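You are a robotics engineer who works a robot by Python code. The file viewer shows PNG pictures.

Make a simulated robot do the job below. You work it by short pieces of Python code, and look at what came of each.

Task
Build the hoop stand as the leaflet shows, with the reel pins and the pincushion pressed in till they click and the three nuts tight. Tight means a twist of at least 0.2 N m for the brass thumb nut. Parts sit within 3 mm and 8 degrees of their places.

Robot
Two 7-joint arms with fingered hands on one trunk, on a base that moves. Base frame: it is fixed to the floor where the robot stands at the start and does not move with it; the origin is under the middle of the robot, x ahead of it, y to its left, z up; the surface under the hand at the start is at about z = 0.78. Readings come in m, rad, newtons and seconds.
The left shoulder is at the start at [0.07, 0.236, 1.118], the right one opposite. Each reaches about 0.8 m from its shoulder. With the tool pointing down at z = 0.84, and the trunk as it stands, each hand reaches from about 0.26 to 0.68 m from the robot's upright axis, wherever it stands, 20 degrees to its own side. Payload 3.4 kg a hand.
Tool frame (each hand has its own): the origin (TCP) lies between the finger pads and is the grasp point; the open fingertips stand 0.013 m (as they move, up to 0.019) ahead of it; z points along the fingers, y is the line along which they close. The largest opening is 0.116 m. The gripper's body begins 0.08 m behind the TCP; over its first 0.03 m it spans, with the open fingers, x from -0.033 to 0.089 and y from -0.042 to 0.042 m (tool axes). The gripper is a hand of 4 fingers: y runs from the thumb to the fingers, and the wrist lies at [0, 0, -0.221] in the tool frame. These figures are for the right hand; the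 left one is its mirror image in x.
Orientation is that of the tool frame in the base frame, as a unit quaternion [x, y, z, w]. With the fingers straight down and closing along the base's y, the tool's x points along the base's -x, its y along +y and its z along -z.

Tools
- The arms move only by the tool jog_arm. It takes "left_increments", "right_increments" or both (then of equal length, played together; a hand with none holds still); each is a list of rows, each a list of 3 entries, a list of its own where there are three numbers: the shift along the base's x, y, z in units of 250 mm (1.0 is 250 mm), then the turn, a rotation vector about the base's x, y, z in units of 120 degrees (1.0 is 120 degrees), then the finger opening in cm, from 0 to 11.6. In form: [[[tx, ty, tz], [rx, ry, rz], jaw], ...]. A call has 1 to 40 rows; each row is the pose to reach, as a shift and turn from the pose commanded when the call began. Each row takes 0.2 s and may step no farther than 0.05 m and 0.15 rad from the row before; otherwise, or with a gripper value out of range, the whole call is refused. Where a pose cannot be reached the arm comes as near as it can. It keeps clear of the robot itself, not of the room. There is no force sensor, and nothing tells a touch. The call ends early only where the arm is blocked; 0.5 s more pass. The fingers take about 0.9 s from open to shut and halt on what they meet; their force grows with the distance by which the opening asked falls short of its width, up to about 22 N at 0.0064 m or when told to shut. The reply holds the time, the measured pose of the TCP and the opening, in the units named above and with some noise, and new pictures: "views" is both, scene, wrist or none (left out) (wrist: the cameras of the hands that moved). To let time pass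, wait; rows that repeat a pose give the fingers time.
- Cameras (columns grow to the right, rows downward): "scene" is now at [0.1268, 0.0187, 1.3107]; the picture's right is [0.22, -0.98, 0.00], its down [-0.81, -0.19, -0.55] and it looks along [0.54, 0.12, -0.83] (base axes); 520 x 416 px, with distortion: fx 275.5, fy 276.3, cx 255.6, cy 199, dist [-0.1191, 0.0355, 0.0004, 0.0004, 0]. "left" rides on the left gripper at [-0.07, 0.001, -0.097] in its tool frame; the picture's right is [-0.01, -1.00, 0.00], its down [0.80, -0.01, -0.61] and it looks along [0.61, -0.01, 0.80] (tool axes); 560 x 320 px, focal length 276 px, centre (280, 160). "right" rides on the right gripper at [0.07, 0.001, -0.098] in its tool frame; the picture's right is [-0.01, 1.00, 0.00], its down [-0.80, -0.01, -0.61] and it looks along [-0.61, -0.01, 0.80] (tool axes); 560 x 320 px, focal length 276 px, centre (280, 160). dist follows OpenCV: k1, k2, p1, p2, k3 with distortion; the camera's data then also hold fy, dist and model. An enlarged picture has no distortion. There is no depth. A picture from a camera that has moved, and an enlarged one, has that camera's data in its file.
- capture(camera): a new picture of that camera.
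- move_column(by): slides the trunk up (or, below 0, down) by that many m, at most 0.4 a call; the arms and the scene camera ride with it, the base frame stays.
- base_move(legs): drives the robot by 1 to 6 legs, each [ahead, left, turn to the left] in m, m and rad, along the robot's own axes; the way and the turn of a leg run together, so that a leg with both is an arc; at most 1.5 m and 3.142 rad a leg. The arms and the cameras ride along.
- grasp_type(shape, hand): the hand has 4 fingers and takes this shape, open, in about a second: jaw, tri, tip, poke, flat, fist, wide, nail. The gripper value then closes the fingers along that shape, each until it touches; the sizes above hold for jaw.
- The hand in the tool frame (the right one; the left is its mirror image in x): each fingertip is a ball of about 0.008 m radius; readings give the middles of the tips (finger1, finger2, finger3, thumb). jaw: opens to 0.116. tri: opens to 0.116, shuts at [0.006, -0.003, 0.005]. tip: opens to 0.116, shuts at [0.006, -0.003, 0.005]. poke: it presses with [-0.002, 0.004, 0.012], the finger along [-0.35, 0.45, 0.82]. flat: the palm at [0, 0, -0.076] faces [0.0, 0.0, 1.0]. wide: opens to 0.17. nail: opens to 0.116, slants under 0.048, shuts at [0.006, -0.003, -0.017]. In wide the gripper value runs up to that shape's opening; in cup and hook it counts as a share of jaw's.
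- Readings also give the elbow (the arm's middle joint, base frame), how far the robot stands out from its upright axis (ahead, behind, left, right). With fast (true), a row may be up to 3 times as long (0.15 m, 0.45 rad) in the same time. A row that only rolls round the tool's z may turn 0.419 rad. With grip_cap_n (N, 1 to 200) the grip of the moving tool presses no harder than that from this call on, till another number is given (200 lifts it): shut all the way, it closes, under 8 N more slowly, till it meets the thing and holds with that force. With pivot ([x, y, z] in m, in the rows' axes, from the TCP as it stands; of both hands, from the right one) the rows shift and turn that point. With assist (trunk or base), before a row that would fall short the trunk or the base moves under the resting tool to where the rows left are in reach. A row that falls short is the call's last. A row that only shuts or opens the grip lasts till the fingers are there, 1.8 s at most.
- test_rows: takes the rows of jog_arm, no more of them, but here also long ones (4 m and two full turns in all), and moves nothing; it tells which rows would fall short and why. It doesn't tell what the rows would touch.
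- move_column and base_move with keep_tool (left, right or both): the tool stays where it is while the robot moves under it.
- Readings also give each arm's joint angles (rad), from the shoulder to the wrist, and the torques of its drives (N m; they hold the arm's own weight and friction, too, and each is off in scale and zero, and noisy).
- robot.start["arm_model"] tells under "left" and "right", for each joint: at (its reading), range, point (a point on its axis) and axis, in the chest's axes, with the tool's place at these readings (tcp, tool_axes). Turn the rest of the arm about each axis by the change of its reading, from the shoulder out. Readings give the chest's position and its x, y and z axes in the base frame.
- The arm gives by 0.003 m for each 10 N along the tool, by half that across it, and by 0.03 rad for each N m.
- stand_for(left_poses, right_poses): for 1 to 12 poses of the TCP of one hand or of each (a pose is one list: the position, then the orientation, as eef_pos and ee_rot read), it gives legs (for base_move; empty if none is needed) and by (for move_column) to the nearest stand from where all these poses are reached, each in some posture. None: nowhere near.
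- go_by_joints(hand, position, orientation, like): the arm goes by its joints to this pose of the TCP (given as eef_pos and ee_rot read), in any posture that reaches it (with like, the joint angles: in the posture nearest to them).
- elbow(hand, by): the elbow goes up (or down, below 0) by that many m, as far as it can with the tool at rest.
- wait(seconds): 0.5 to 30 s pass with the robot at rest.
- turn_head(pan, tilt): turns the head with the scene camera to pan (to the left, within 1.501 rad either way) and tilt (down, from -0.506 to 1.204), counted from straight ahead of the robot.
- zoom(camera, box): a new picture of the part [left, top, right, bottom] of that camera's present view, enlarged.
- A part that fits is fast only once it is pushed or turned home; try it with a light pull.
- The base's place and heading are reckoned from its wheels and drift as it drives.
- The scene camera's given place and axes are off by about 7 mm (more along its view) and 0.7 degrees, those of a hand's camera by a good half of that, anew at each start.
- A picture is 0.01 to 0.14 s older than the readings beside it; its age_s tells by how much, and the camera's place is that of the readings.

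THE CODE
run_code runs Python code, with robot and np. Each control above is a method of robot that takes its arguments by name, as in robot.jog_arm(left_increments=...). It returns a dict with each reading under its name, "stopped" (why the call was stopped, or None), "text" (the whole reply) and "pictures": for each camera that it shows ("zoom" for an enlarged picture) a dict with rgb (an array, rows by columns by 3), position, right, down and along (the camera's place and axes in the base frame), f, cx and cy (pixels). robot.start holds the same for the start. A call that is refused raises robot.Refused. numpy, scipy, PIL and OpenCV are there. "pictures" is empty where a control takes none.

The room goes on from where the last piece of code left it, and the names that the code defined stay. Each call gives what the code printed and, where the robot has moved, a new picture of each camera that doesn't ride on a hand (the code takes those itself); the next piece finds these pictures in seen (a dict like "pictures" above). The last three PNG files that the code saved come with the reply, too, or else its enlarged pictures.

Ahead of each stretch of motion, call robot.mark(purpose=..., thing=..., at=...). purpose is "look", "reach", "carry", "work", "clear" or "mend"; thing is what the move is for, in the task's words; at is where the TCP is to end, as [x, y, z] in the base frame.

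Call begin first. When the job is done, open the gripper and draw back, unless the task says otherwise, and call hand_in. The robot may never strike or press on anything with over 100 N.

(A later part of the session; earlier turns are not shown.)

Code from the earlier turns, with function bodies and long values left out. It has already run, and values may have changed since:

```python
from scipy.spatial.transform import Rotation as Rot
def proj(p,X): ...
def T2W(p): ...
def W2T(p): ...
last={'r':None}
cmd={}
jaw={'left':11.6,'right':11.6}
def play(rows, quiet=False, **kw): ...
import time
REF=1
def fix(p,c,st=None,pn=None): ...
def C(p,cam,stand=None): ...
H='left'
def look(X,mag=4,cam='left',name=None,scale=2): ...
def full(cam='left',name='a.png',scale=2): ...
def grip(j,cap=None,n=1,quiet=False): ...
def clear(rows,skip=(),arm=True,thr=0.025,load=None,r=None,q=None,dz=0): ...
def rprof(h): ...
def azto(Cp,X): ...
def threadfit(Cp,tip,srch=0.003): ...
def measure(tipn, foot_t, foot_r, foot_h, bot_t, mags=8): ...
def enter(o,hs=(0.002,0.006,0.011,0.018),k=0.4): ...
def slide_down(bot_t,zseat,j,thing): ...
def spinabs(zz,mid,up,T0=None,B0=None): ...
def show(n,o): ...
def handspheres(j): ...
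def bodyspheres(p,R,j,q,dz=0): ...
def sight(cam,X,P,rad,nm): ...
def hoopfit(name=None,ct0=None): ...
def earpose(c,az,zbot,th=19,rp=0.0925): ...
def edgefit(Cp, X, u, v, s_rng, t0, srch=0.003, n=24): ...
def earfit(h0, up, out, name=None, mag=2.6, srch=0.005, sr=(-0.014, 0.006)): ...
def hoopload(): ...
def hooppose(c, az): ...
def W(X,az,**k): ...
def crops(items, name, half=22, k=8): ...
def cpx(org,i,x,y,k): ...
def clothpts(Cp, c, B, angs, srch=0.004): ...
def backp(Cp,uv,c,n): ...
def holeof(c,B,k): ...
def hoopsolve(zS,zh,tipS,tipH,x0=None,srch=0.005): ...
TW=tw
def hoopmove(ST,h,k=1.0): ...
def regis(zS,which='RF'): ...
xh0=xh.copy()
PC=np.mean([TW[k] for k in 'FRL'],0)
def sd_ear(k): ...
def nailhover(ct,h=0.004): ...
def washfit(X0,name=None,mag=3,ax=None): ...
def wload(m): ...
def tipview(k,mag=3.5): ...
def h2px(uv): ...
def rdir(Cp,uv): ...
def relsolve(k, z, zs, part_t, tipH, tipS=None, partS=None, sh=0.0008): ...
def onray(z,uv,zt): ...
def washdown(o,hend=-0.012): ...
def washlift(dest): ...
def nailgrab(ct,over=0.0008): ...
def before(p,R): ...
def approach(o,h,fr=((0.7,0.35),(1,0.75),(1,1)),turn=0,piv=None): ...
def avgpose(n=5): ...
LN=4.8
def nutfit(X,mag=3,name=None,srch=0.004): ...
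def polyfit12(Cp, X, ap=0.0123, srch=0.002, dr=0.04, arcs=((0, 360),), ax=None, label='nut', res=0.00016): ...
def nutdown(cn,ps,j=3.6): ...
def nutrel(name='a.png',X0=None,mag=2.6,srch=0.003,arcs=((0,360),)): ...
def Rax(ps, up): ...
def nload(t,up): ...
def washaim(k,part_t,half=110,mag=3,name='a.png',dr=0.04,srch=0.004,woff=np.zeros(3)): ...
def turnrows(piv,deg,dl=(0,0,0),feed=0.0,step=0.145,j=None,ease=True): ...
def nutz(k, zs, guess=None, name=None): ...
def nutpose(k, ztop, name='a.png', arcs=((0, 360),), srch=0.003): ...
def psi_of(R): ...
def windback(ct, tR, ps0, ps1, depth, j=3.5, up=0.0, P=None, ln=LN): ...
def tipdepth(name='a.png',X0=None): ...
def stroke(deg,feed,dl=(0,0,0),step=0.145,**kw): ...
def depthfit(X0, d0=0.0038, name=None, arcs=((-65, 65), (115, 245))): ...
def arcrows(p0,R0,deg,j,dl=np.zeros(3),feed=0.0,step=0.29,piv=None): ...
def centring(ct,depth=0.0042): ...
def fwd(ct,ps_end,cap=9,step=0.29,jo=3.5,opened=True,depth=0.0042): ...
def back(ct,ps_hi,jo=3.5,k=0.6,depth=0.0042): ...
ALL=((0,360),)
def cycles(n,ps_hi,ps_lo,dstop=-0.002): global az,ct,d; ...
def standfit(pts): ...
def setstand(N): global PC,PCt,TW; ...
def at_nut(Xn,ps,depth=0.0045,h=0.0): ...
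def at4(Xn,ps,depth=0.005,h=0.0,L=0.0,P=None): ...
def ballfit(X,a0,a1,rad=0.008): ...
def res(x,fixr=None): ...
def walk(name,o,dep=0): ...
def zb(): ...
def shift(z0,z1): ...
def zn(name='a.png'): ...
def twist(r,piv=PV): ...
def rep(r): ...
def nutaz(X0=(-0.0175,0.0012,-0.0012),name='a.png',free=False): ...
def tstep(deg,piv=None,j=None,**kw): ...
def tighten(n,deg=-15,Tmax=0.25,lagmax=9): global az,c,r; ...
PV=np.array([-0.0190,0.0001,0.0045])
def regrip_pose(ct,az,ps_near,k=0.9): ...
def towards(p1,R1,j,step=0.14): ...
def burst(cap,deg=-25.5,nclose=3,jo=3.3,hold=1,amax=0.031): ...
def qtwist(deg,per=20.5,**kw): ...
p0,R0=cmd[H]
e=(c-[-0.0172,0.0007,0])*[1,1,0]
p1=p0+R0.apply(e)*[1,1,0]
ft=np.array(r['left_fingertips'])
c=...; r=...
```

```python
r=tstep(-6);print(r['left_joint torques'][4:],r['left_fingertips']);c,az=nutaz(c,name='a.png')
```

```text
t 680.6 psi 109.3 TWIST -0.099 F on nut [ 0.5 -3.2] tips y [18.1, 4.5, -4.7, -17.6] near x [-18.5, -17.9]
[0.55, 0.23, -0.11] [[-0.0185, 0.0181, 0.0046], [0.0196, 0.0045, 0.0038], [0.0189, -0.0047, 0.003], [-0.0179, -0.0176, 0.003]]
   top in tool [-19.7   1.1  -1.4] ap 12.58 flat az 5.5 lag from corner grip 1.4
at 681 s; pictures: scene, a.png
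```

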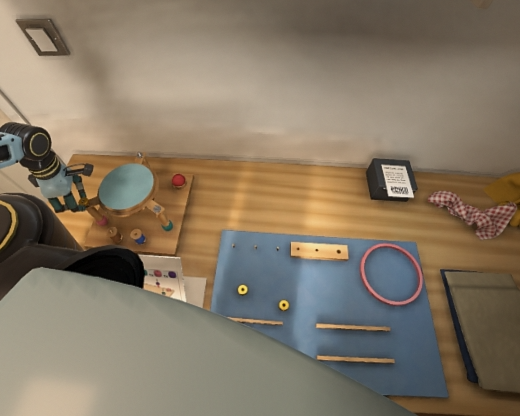

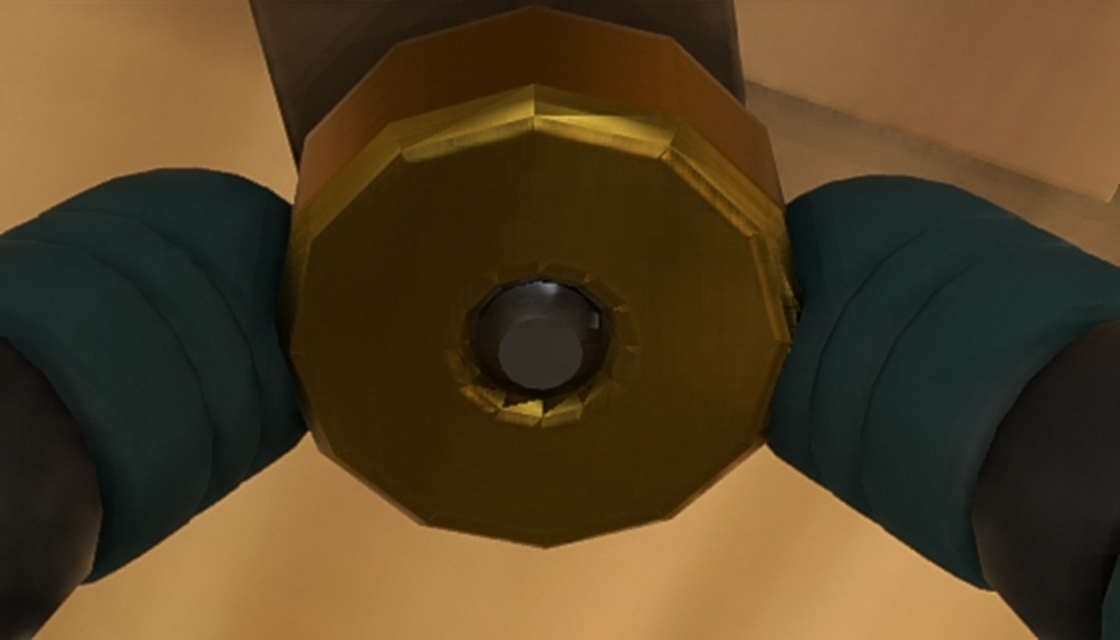

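```python
r=tstep(7);print(r['left_joint torques'][4:],r['left_fingertips']);c,az=nutaz(c,name='a.png')
```

```text
t 681.4 psi 116.1 TWIST 0.04 F on nut [ 1.9 -3.8] tips y [17.5, 4.5, -4.7, -15.4] near x [-18.8, -17.6]
[0.7, 0.54, 0.04] [[-0.0188, 0.0175, 0.0029], [0.0196, 0.0045, 0.0038], [0.0189, -0.0047, 0.003], [-0.0176, -0.0154, 0.0029]]
   top in tool [-20.6   1.2  -1.4] ap 12.59 flat az 5.9 lag from corner grip -5.2
at 681 s; pictures: scene, a.png
```

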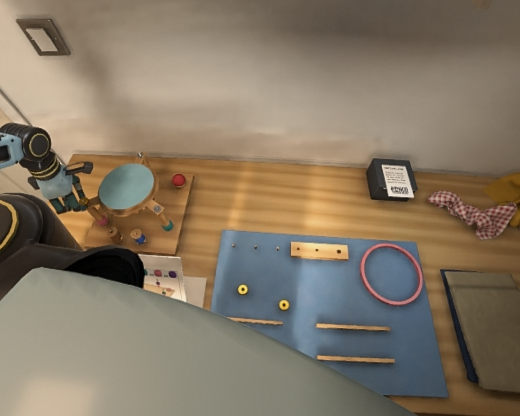

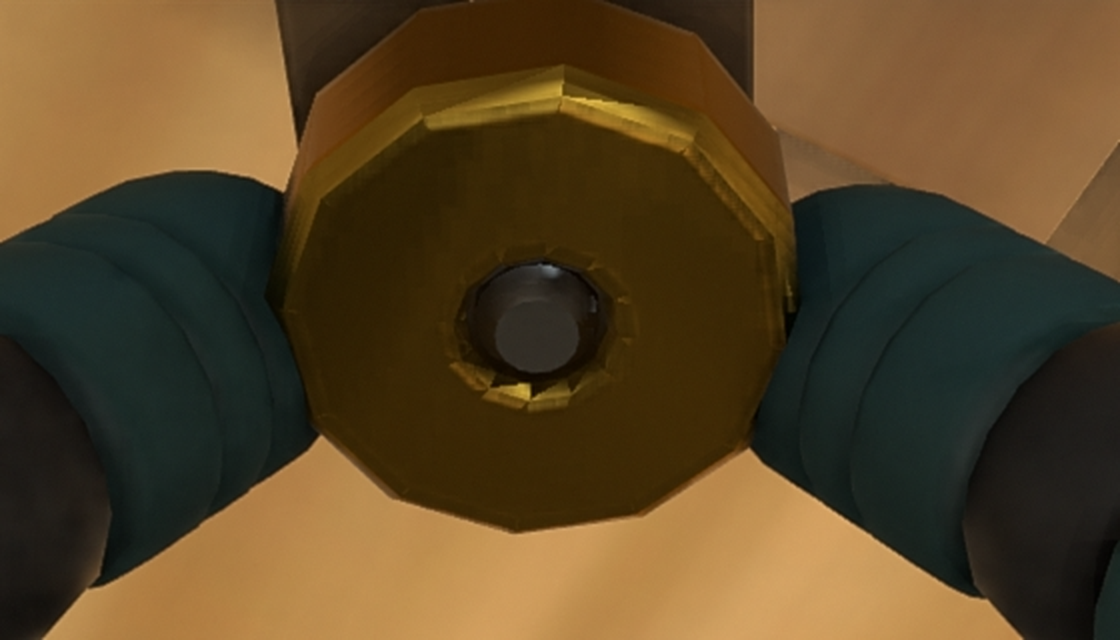

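```python
r=grip(3.3,quiet=True);rep(r);r_free=r;c,az=nutaz((-0.018,0.0008,-0.0012),name=None,free=True);d,ct,az=depthfit(c,-0.0003,name='a.png',arcs=ALL)
z=look(TW['L']-[0,0,0.008],6,'scene','b.png',2)
z=look(np.r_[T2W(np.array([0.473,-0.0637,0.795]))],6,'scene','c.png',2)
```

```text
t 682.7 psi 116.1 TWIST -0.012 F on nut [-0.   0.2] tips y [24.6, 23.8, -24.4, -24.5] near x [-19.2, -18.4]
   top in tool [-18.2   0.8  -1. ] ap 12.49 flat az 6.1 lag from corner grip -5.0
tip depth -0.13 (score 1.16 ) top in tool [-18.2   0.8  -1. ] ap 12.55 flat az 5.8 hand 116.1 lag 9.7
at 683 s; pictures: scene, a.png, b.png, c.png
```

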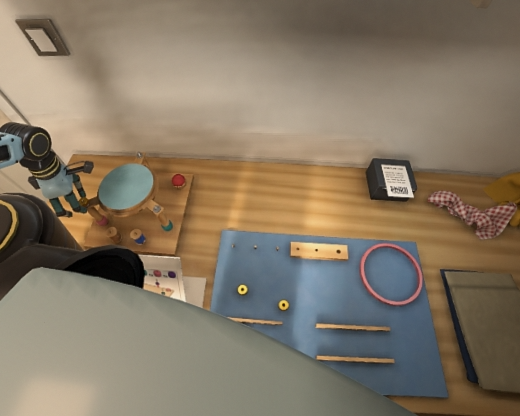

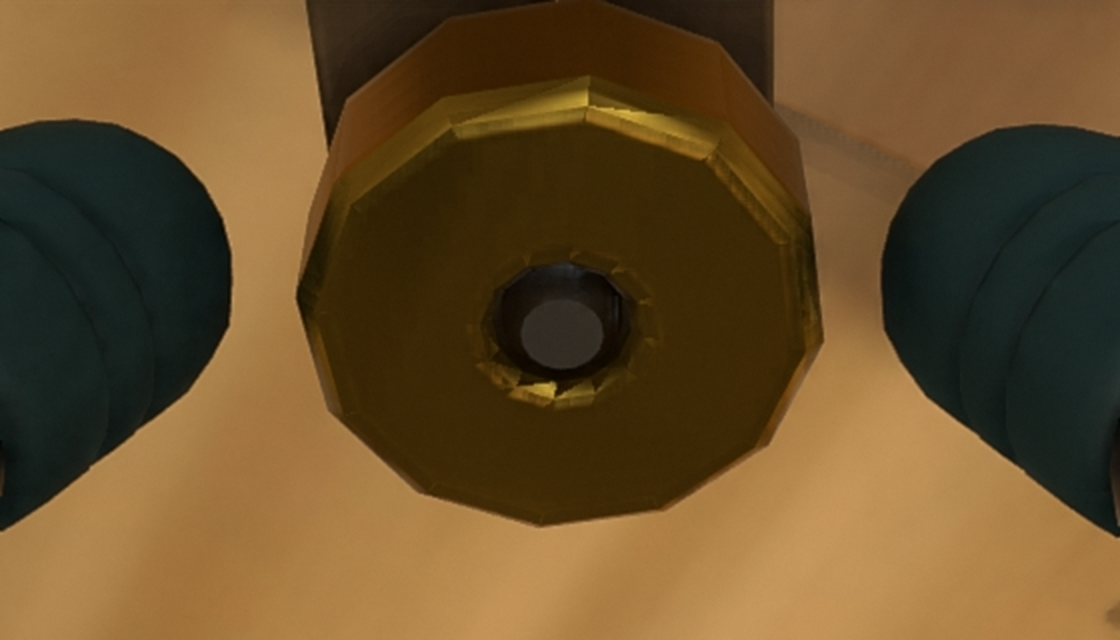

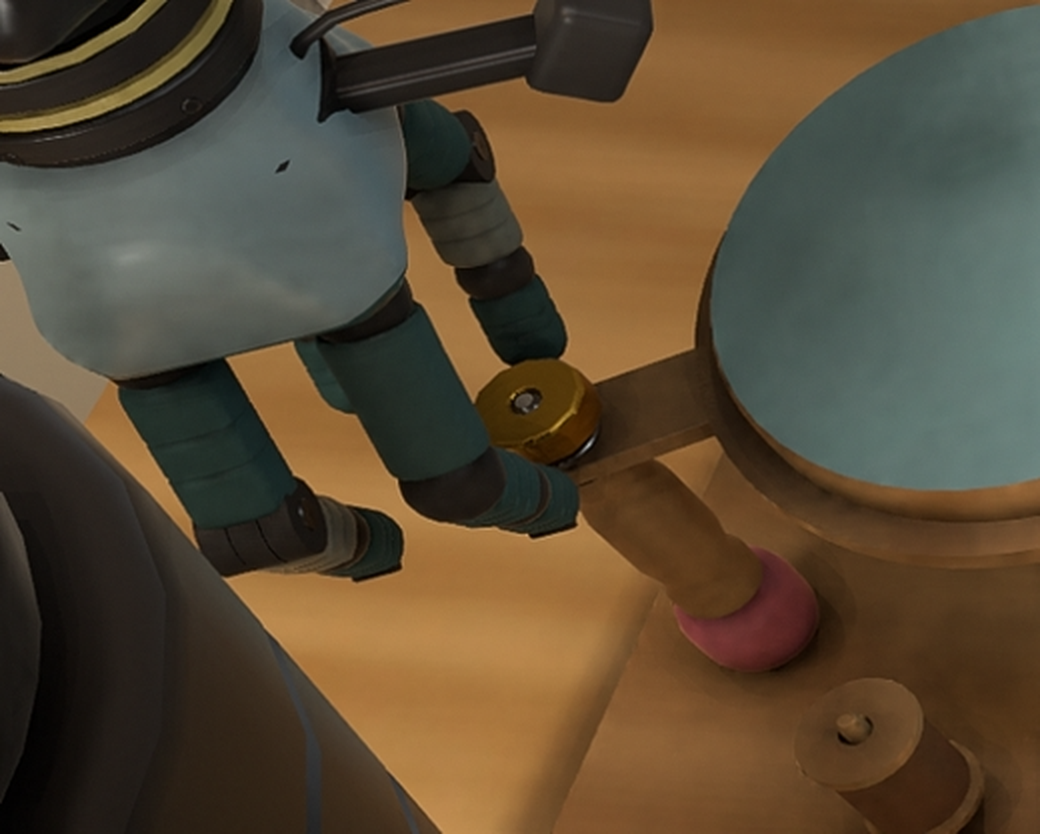

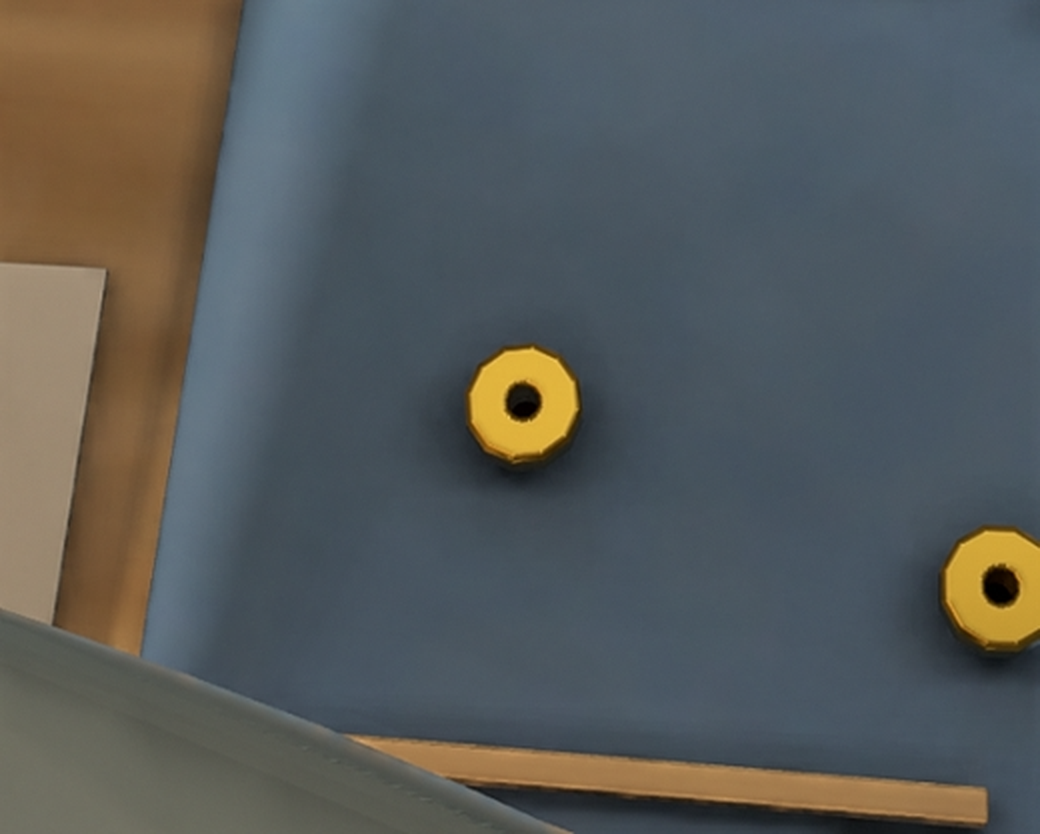

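```python
PG=np.array([-0.0168,0.0008,0.0045]);DEP=0.0055
p1,R1,ps=regrip_pose(ct,az-11,130,k=0.7);print(ps)
robot.mark(purpose='work',thing='brass thumb nut',at=[float(x) for x in p1])
r=play({H:towards(p1,R1,3.3)+[(p1,R1,0)]*6},grip_cap_n=9,quiet=True);rep(r);c,az=nutaz(name='b.png');print(r['left_fingertips'])
r=robot.wait(seconds=0.6);last['r']=r;rep(r);c,az=nutaz(name='a.png');print(r['left_fingertips'])
```

```text
129.753147857095
t 685.7 psi 129.6 TWIST -0.015 F on nut [-0.4  0. ] tips y [18.3, 5.8, -6.5, -17.9] near x [-18.6, -18.4]
   top in tool [-16.9   1.2  -1.1] ap 12.55 flat az 6.4 lag from corner grip 11.6
[[-0.0186, 0.0183, 0.0043], [0.0188, 0.0058, 0.0045], [0.0189, -0.0065, 0.0034], [-0.0184, -0.0179, 0.0036]]
t 686.3 psi 129.6 TWIST -0.043 F on nut [-0.3 -0.2] tips y [18.3, 5.8, -6.5, -17.9] near x [-18.6, -18.4]
   top in tool [-16.9   1.2  -1.1] ap 12.53 flat az 6.3 lag from corner grip 11.5
[[-0.0186, 0.0183, 0.0043], [0.0188, 0.0058, 0.0036], [0.0189, -0.0065, 0.0034], [-0.0184, -0.0179, 0.0036]]
at 686 s; pictures: scene, b.png, a.png
```

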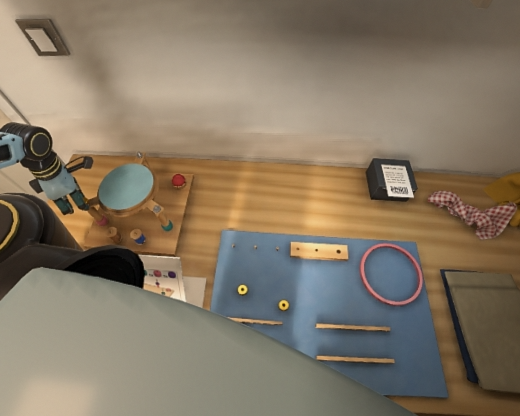

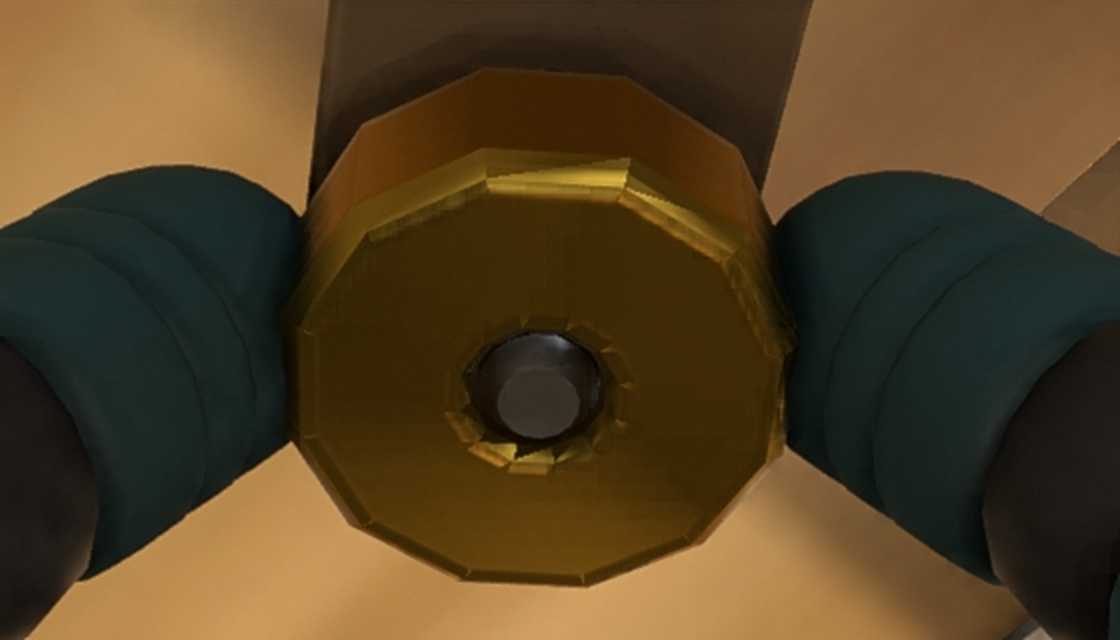

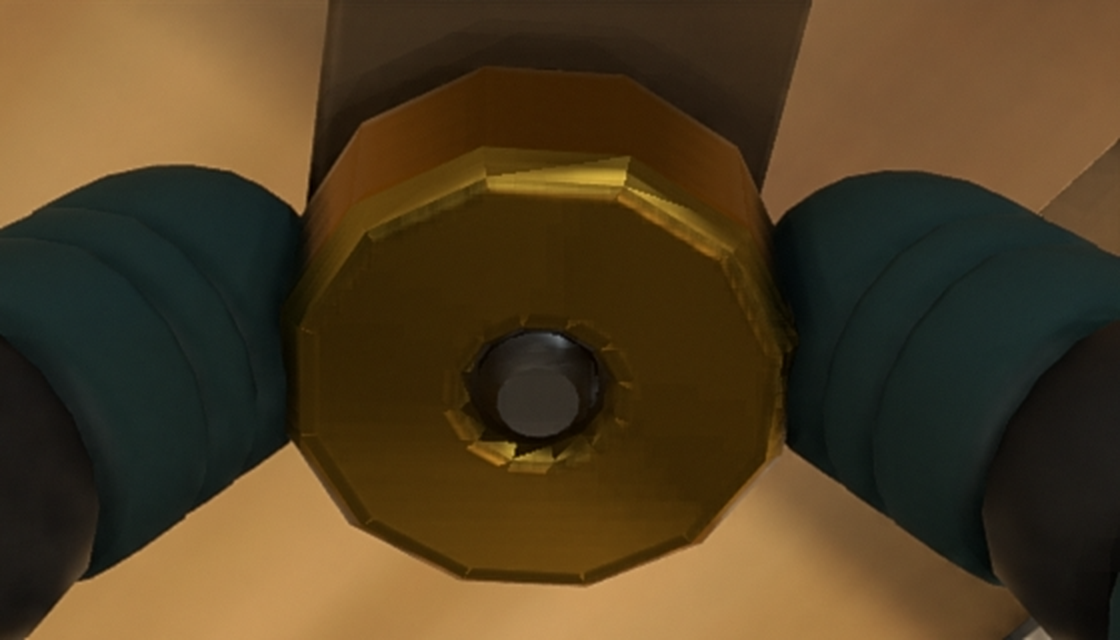

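```python
p1,R1,ps=regrip_pose(c,az,80,k=0.5);print(ps)
robot.mark(purpose='work',thing='brass thumb nut',at=[float(x) for x in p1])
r=play({H:[(cmd[H][0],cmd[H][1],3.3)]+towards(p1,R1,3.3)},quiet=True);c,az=nutaz(name='b.png');rep(r)
if abs(c[0]+0.0170)<0.0011:
    r=play({H:[(p1,R1,0)]*6},grip_cap_n=9,quiet=True);rep(r);c,az=nutaz(name='a.png');print(r['left_fingertips'])
```

```text
81.25852109205083
   top in tool [-16.8   0.7  -0.5] ap 12.38 flat az 5.9 lag from corner grip -0.4
t 689.0 psi 81.1 TWIST -0.023 F on nut [-0.4  0.1] tips y [24.9, 24.0, -24.4, -24.8] near x [-19.3, -18.2]
t 690.8 psi 81.1 TWIST -0.028 F on nut [1.5 0.4] tips y [19.2, 6.3, -6.4, -17.8] near x [-19.3, -18.1]
   top in tool [-16.6   1.4  -0.4] ap 12.35 flat az 6.0 lag from corner grip -0.3
[[-0.0193, 0.0192, 0.0034], [0.0186, 0.0063, 0.004], [0.0183, -0.0064, 0.0045], [-0.0181, -0.0178, 0.0037]]
at 691 s; pictures: scene, b.png, a.png
```

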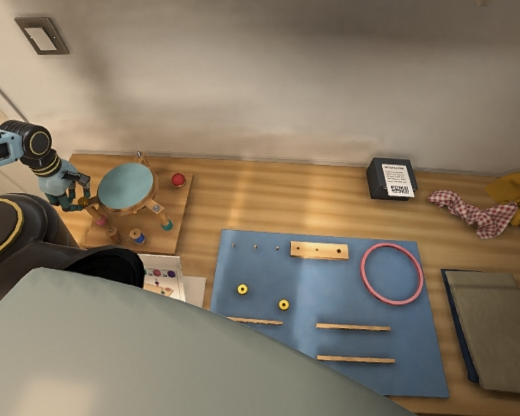

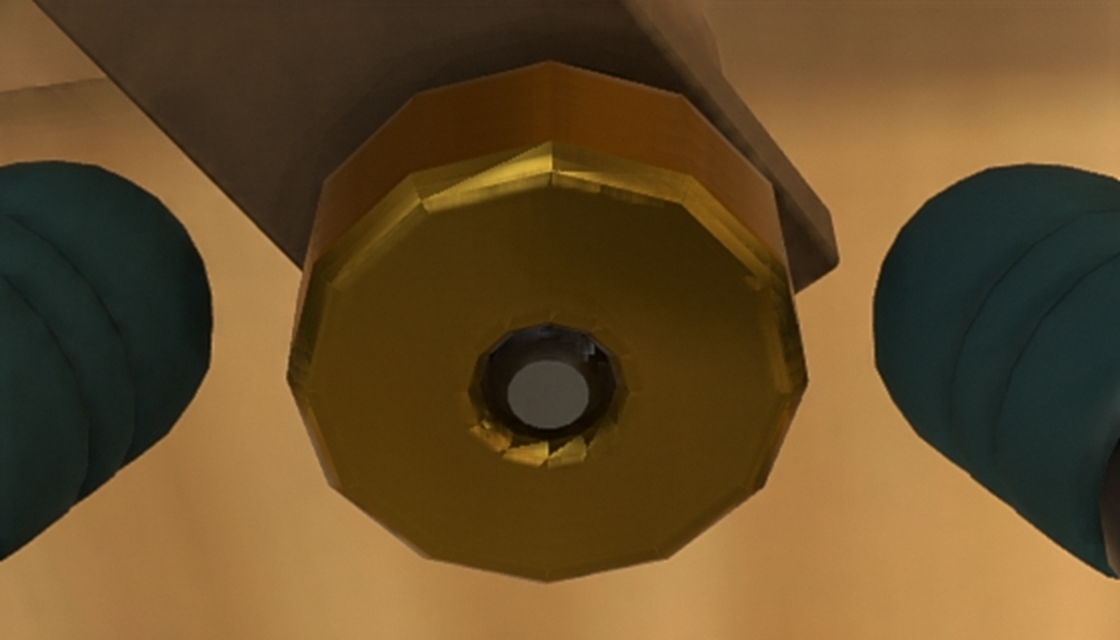

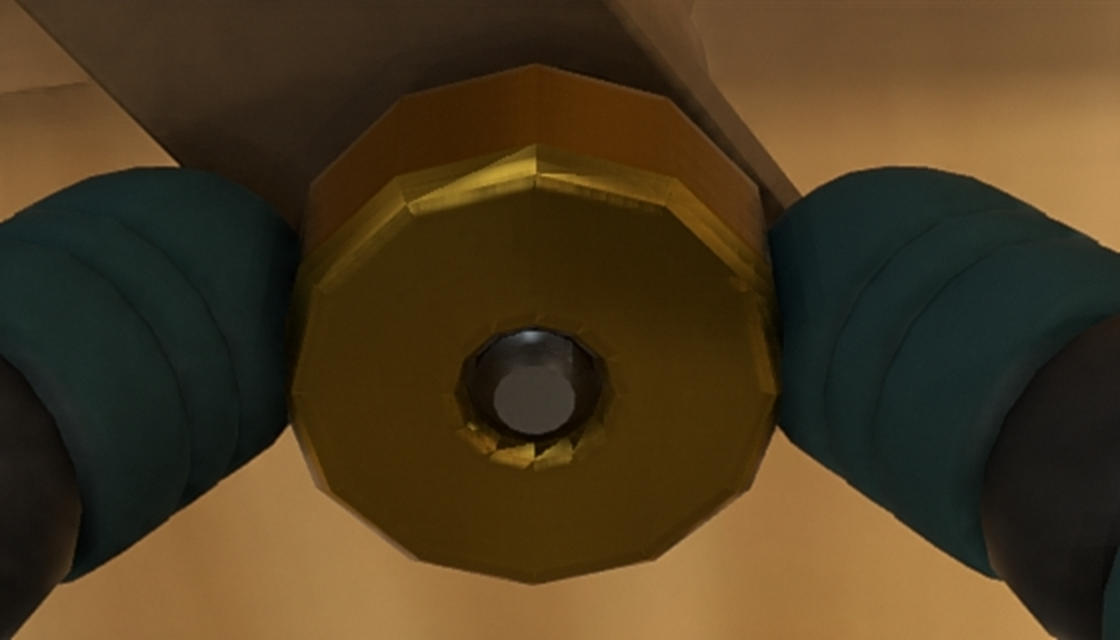

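```python
r=tstep(-8);print(r['left_joint torques'][4:],r['left_fingertips']);c,az=nutaz(c,name='a.png')
r=robot.wait(seconds=0.5);last['r']=r;rep(r)
```

```text
t 691.5 psi 73.2 TWIST -0.073 F on nut [2.3 0.2] tips y [19.2, 6.3, -6.4, -18.0] near x [-19.3, -19.0]
[-0.13, 0.52, -0.03] [[-0.0193, 0.0192, 0.0034], [0.0186, 0.0063, 0.004], [0.0183, -0.0064, 0.0045], [-0.019, -0.018, 0.0036]]
   top in tool [-16.9   1.1  -0.3] ap 12.32 flat az 5.5 lag from corner grip 7.2
t 692.0 psi 73.2 TWIST -0.037 F on nut [ 2.4 -0.1] tips y [19.2, 6.3, -6.4, -18.0] near x [-19.3, -19.0]
at 692 s; pictures: scene, a.png
```

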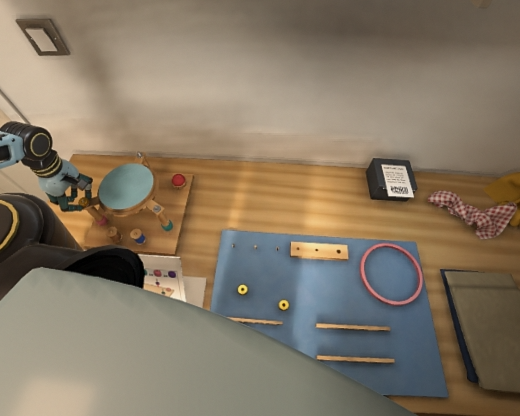

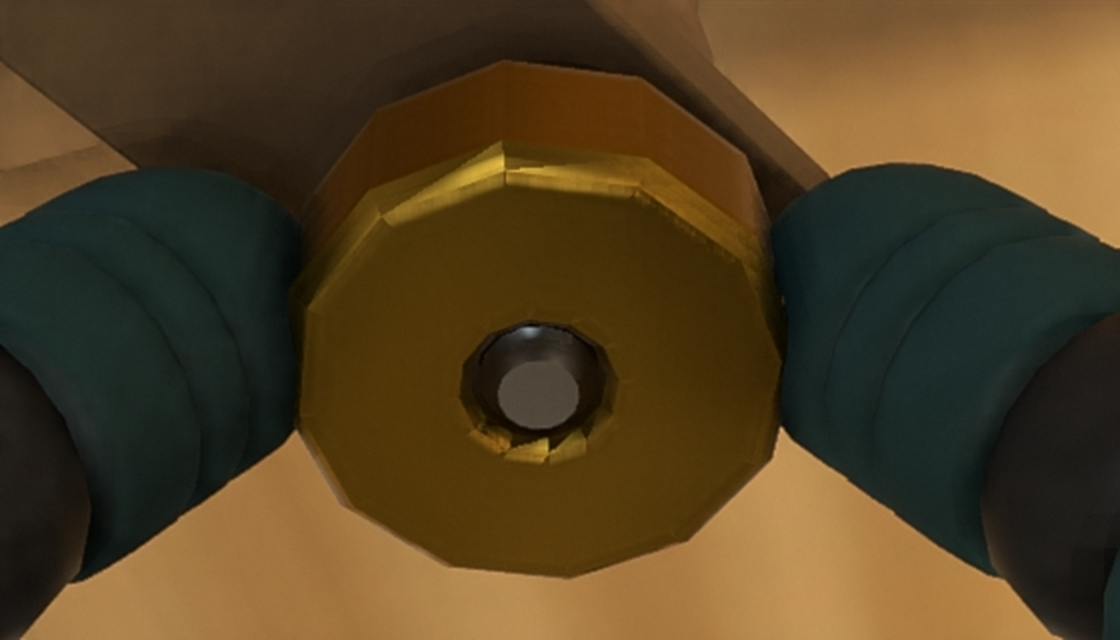

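```python
def fstep(deg,c,g=0.6,**kw):
    # small twist with the sideways drift steered out
    p0,R0=cmd[H];X=p0+R0.apply(PV)+R0.apply([g*(c[0]+0.0171),0,0])*[1,1,0];R=Rot.from_rotvec([0,0,np.radians(deg)])*R0
    r=play({H:[(X-R.apply(PV),R,jaw[H])]},quiet=True,fast=abs(deg)>8.5,**kw);rep(r);return r
robot.mark(purpose='work',thing='brass thumb nut',at=[float(x) for x in cmd[H][0]])
r=fstep(-7,c);c,az=nutaz(c,name=None)
r=play({H:[(cmd[H][0],cmd[H][1],0)]*3},grip_cap_n=200,quiet=True);rep(r);c,az=nutaz(c,name='b.png')
for i in range(3):
    ft=np.array(r['left_fingertips'])
    if ft[0,1]-ft[3,1]<0.032 or abs(c[0]+0.0171)>0.002: break
    r=fstep(-4,c);c,az=nutaz(c,name='a.png')
```

```text
t 692.6 psi 66.5 TWIST -0.077 F on nut [ 3.  -0.3] tips y [18.0, 6.3, -6.4, -18.0] near x [-18.4, -19.0]
   top in tool [-16.9   0.7  -0.1] ap 12.28 flat az 5.3 lag from corner grip 14.1
t 693.2 psi 66.4 TWIST -0.059 F on nut [ 3.1 -0.4] tips y [18.0, 4.8, -4.8, -17.0] near x [-18.4, -18.9]
   top in tool [-17.    1.   -0.3] ap 12.31 flat az 5.5 lag from corner grip 14.2
t 694.1 psi 62.2 TWIST -0.1 F on nut [ 2.6 -0.6] tips y [18.0, 4.8, -4.8, -17.0] near x [-18.4, -18.9]
   top in tool [-17.    1.1  -0.5] ap 12.37 flat az 5.7 lag from corner grip -11.6
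t 694.9 psi 58.1 TWIST -0.19 F on nut [ 3.2 -0.6] tips y [17.9, 4.8, -4.8, -16.8] near x [-19.0, -20.8]
   top in tool [-16.8   0.9  -0.6] ap 12.39 flat az 6.1 lag from corner grip -7.1
t 695.7 psi 54.3 TWIST -0.216 F on nut [ 2.7 -0.1] tips y [18.0, 4.8, -4.8, -17.4] near x [-18.5, -19.5]
   top in tool [-17.    1.   -0.6] ap 12.39 flat az 5.7 lag from corner grip -3.6
at 696 s; pictures: scene, b.png, a.png
```

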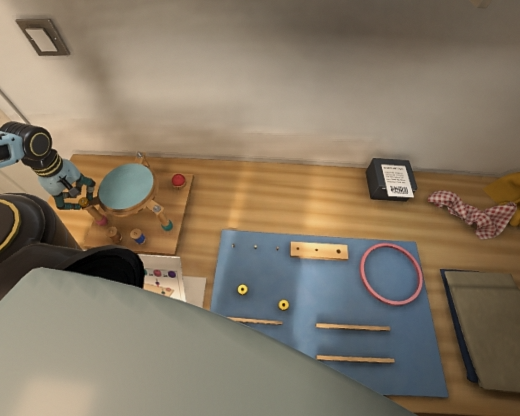

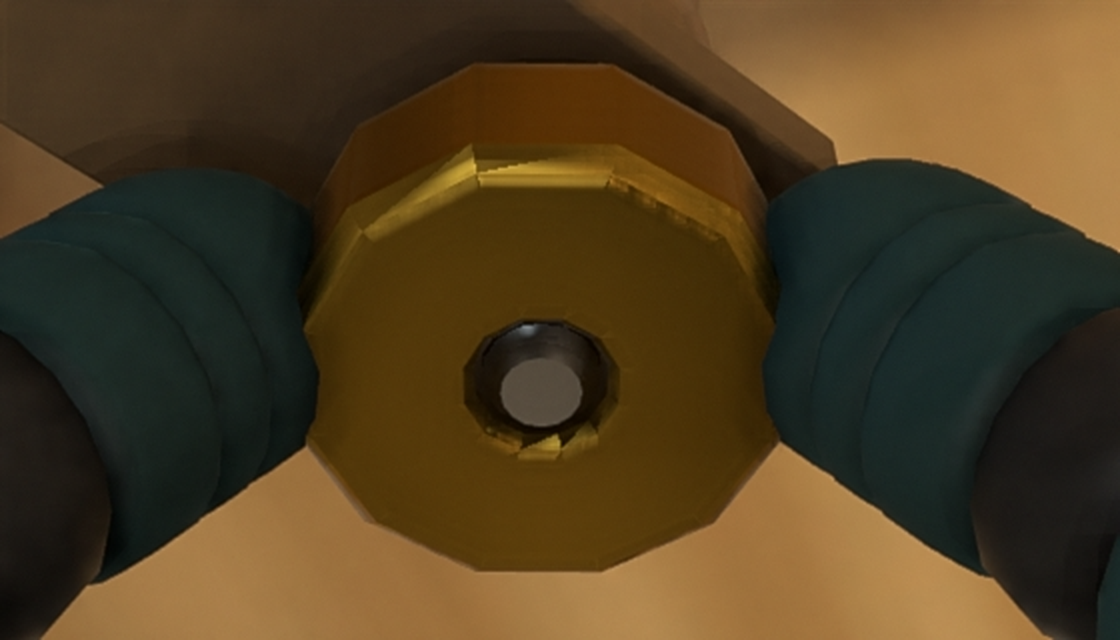

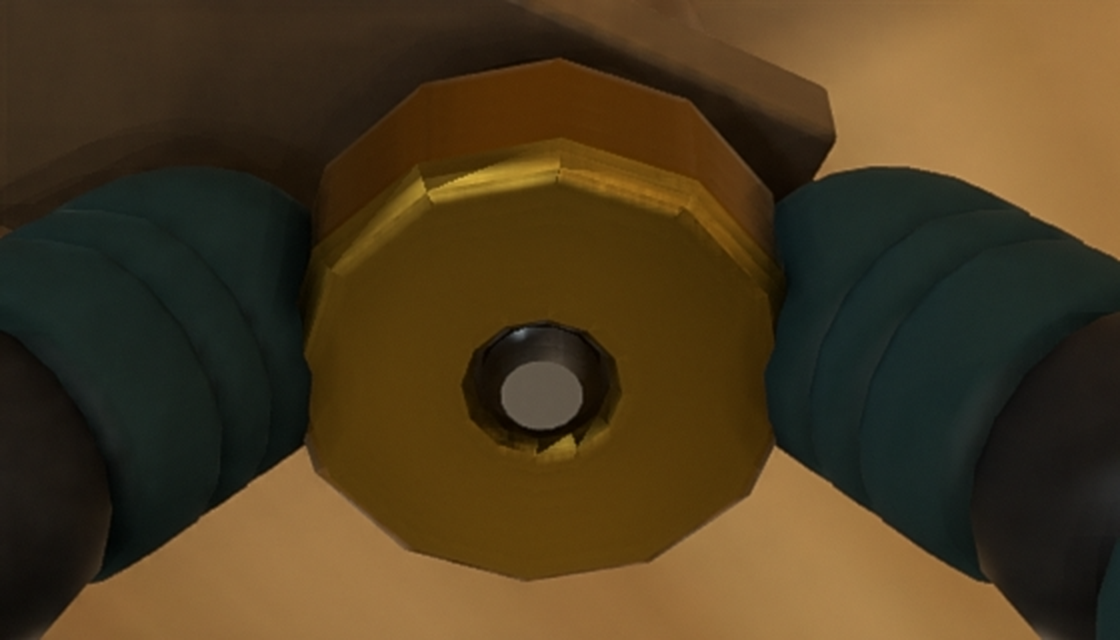

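```python
r=robot.wait(seconds=0.5);last['r']=r;rep(r);print(r['left_joint torques'][4:])
r=qtwist(-28.5,per=15);print(r['left_joint torques'][4:]);c,az=nutaz(c,name='a.png')
if abs(c[0]+0.0171)>0.002: r=grip(3.3,quiet=True);rep(r)
```

```text
t 696.2 psi 54.5 TWIST -0.242 F on nut [ 2.3 -0.4] tips y [18.0, 4.8, -4.8, -17.4] near x [-18.5, -19.5]
[-0.11, 0.55, -0.2]
t 697.2 psi 25.8 TWIST -0.072 F on nut [4.9 1.7] tips y [-0.3, 2.6, -2.8, -6.2] near x [-18.5, -17.5]
[-0.47, 1.04, -0.06]
   top in tool [-15.7  -1.7  -1.7] ap 12.73 flat az 25.6 lag from corner grip 14.8
at 697 s; pictures: scene, a.png
```

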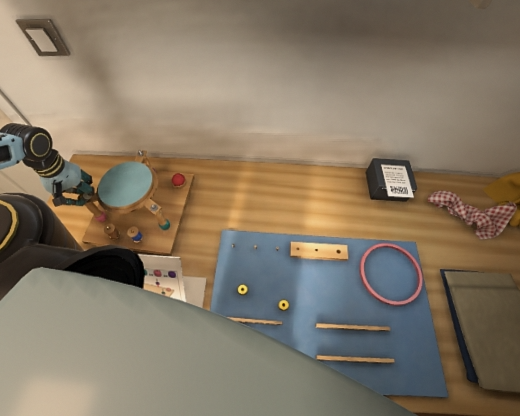

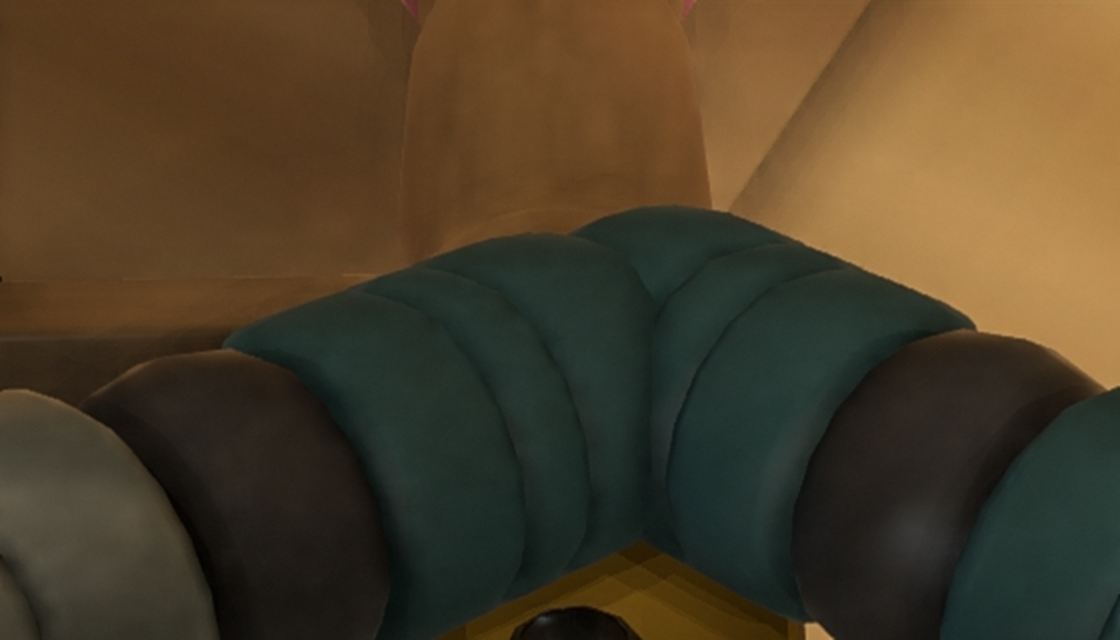

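```python
robot.mark(purpose='mend',thing='brass thumb nut',at=[float(x) for x in cmd[H][0]])
full('left','c.png')
r=grip(2.2,quiet=True);rep(r);r_free=r
zS=look(PC-[0,0,0.02],3,'scene','b.png',2);Cs=fix(C(zS,'scene',REF),np.zeros(6),None,xh0[12:18])
print({k:np.round(np.array(proj(Cs,v))*2,1) for k,v in TW.items()})
d,ct,az=depthfit([-0.005,0.0,-0.001],-0.0003,name='a.png',arcs=ALL);d,ct,az=depthfit(ct,-0.0003,name='a.png',arcs=ALL)
```

```text
t 698.2 psi 25.8 TWIST 0.02 F on nut [0.4 0.2] tips y [20.0, 19.4, -18.9, -18.5] near x [-19.5, -19.2]
{'F': array([607.7, 211.6]), 'R': array([708.6, 512.5]), 'L': array([274.6, 485.9])}
tip depth -0.63 (score 1.58 ) top in tool [-2.9 -1.6 -0.2] ap 12.39 flat az 3.3 hand 25.8 lag 7.5
tip depth -0.66 (score 1.54 ) top in tool [-2.7 -1.6  0. ] ap 12.48 flat az 3.7 hand 25.8 lag 7.9
at 700 s; pictures: scene, c.png, b.png, a.png
```

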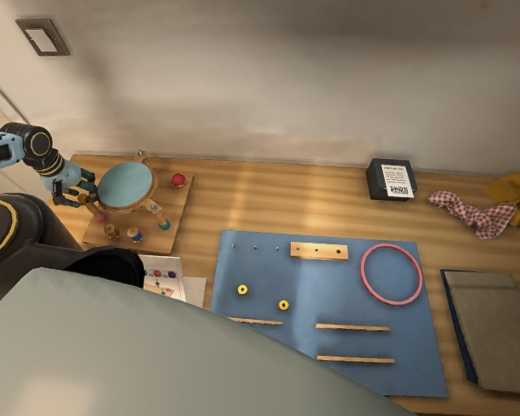

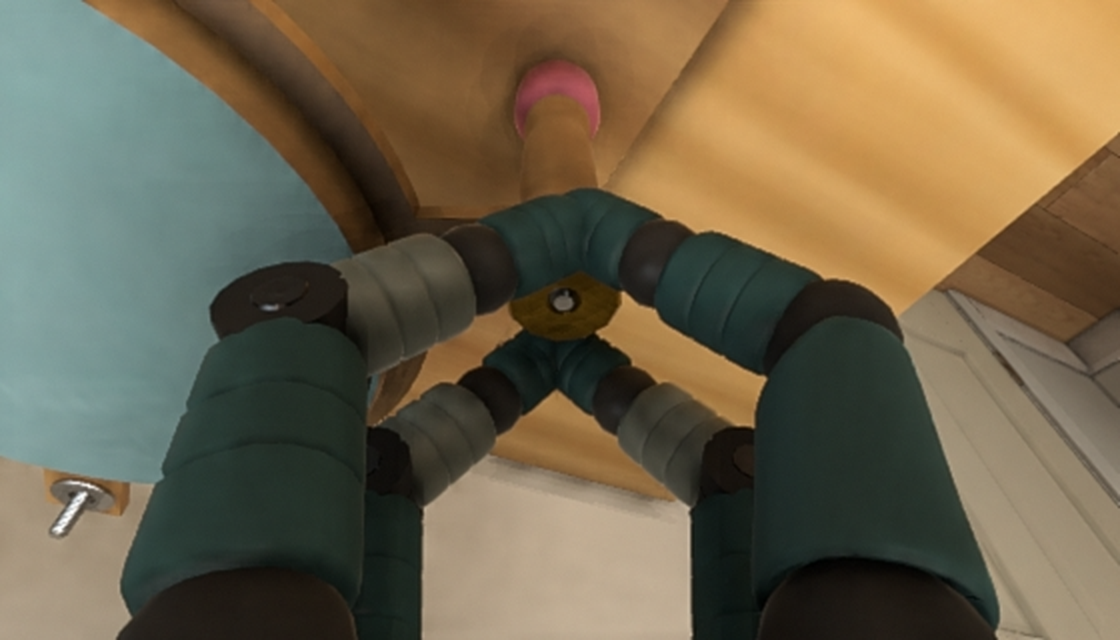

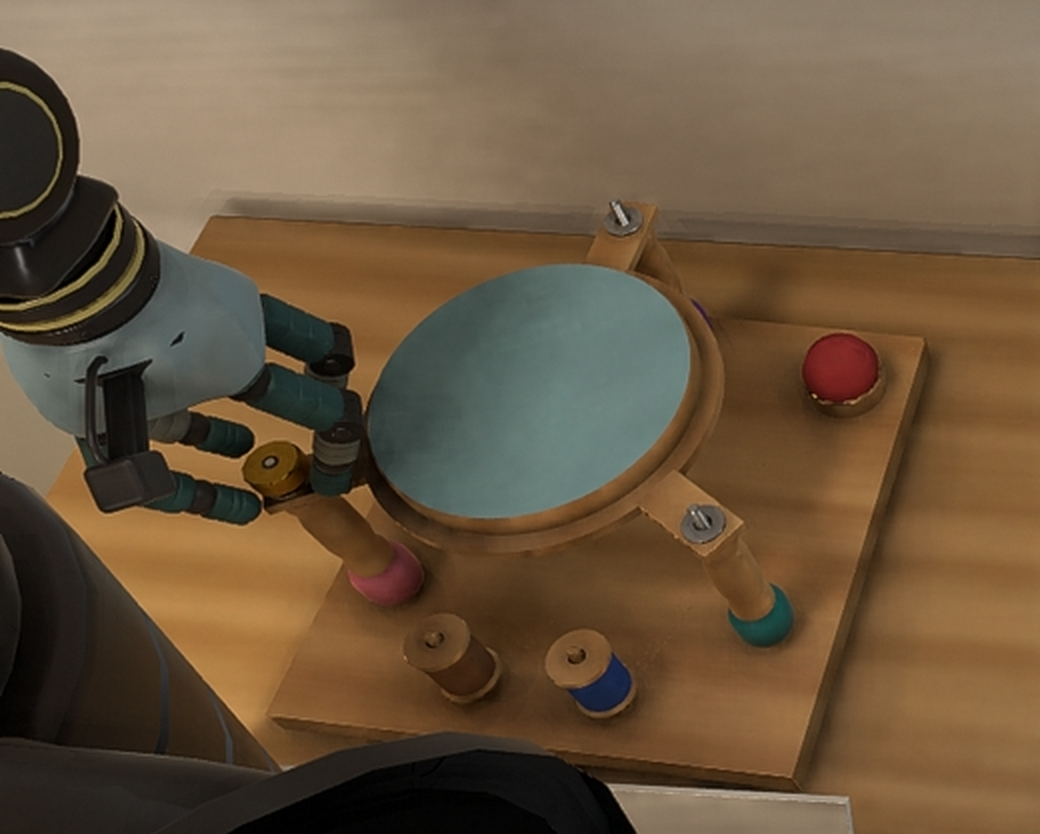

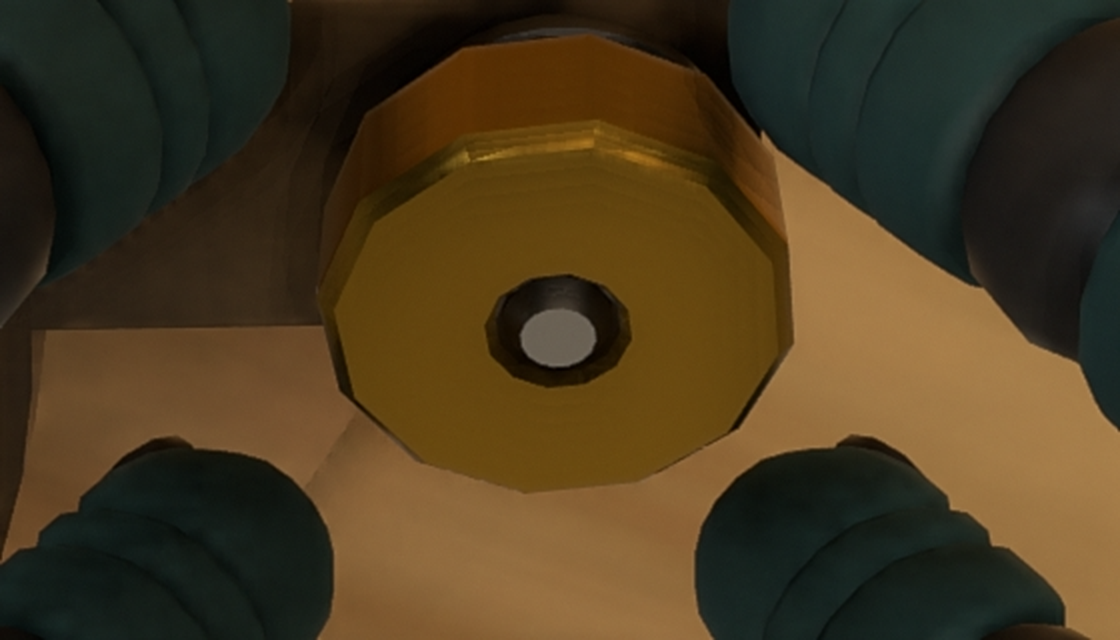

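```python
N=standfit({'F':(613,204),'R':(695,508),'L':(268,463)});setstand(N)
tp,tR=avgpose();print(W2T(tp+tR.apply(ct)))
```

```text
{'F': [0.8082, 0.262], 'R': [0.6316, 0.1723], 'L': [0.6422, 0.3709]} turn 2.93 shift [  0.9 -25.3   0. ] res [np.float64(0.83), np.float64(0.96), np.float64(0.97)]
[0.643  0.3722 0.919 ]
at 703 s; pictures: none, as the robot has not moved
```

```python
p0,R0=cmd[H];Xn=p0+R0.apply(ct);ps1=az+60+1.0;rows=[]
for x,y,k,j in [(-0.003,-0.0003,0.05,3.3),(-0.005,0.0008,0.22,3.3),(-0.009,0.0008,0.42,3.3),(-0.013,0.0008,0.62,3.3),(-0.016,0.0008,0.82,3.3),(-0.0168,0.0008,0.95,3.3),(-0.0168,0.0008,1.0,3.3)]:
    p_,R_=at4(Xn,25.8+(ps1-25.8)*k,0.0045+0.001*k,L=LN,P=np.array([x,y,0.0045]));rows.append((p_,R_,j))
clear(rows,thr=0.012)
robot.mark(purpose='work',thing='brass thumb nut',at=[float(x) for x in rows[-1][0]])
r=play({H:rows},quiet=True);time.sleep(0.3);rep(r);c,az=nutaz(name='a.png',free=True)
```

```text
7 rows; nutL 1mm(f-1-1,6), earL 4mm(f-11,1), hoop 5mm(f-11,2), flange 5mm(f-11,2), wL 8mm(f-1-1,6), rodL 11mm(f-1-1,4), spL 12mm(f-1-1,6)
   ik err 0.0 joint margin 0.56 end q [ 1.43  1.96 -2.    1.61  1.52 -0.98 -0.33] elbow [0.3848 0.3567 1.3023]
t 705.1 psi 64.5 TWIST 0.008 F on nut [-0.1  0.7] tips y [23.3, 25.9, -24.1, -24.5] near x [-18.6, -17.7]
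   top in tool [-15.4   1.1  -0.6] ap 12.44 flat az 4.8 lag from corner grip -14.9
at 705 s; pictures: scene, a.png
```

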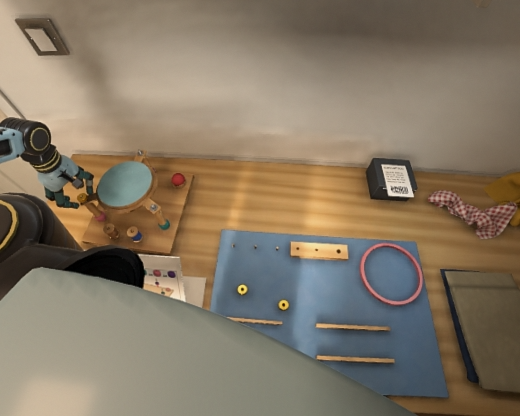

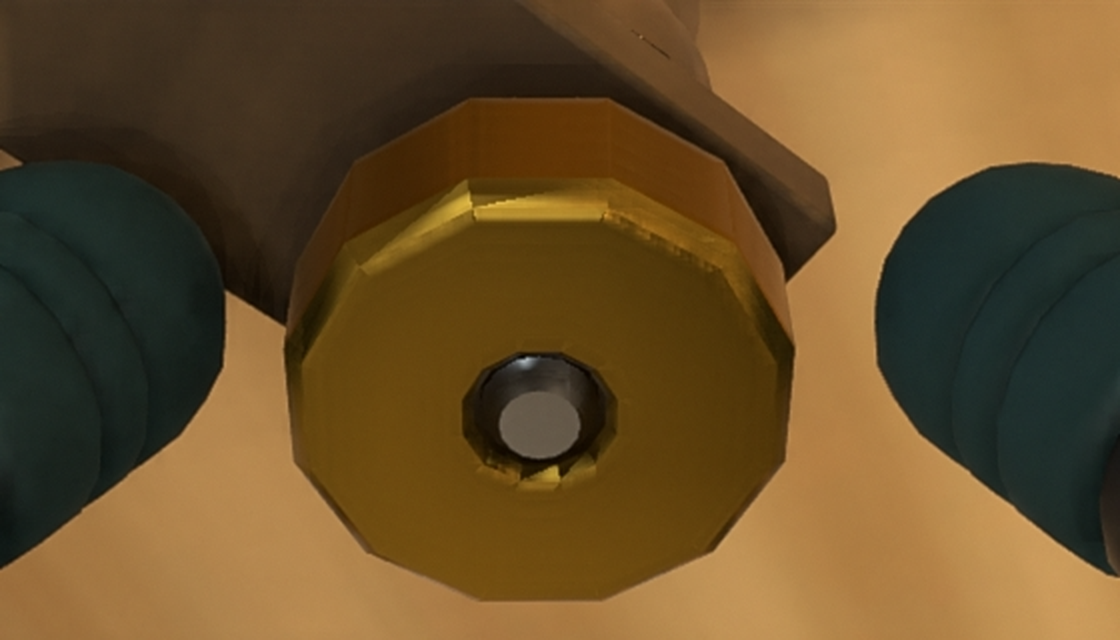

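```python
p0,R0=cmd[H];p1=p0+R0.apply([0.0011,0.0002,0])*[1,1,0]
r=play({H:[(p1,R0,3.3)]+[(p1,R0,0)]*5},grip_cap_n=9,quiet=True);rep(r);c,az=nutaz(name='b.png')
def deep(r):
    ft=np.array(r['left_fingertips']);return ft[0,1]-ft[3,1]<0.032
if not deep(r) and abs(c[0]+0.0171)<0.0012:
    r=play({H:[(p1,R0,0)]*3},grip_cap_n=200,quiet=True);rep(r);c,az=nutaz(c,name='b.png')
    for i in range(3):
        if deep(r) or abs(c[0]+0.0171)>0.0018: break
        r=fstep(-4 if i<2 else -3,c);c,az=nutaz(c,name='a.png')
```

```text
t 707.1 psi 64.5 TWIST -0.018 F on nut [ 1.5 -0.2] tips y [15.1, 4.0, -4.1, -13.5] near x [-19.1, -17.7]
   top in tool [-16.6   0.8  -0.9] ap 12.49 flat az 6.9 lag from corner grip -12.7
at 707 s; pictures: scene, b.png
```

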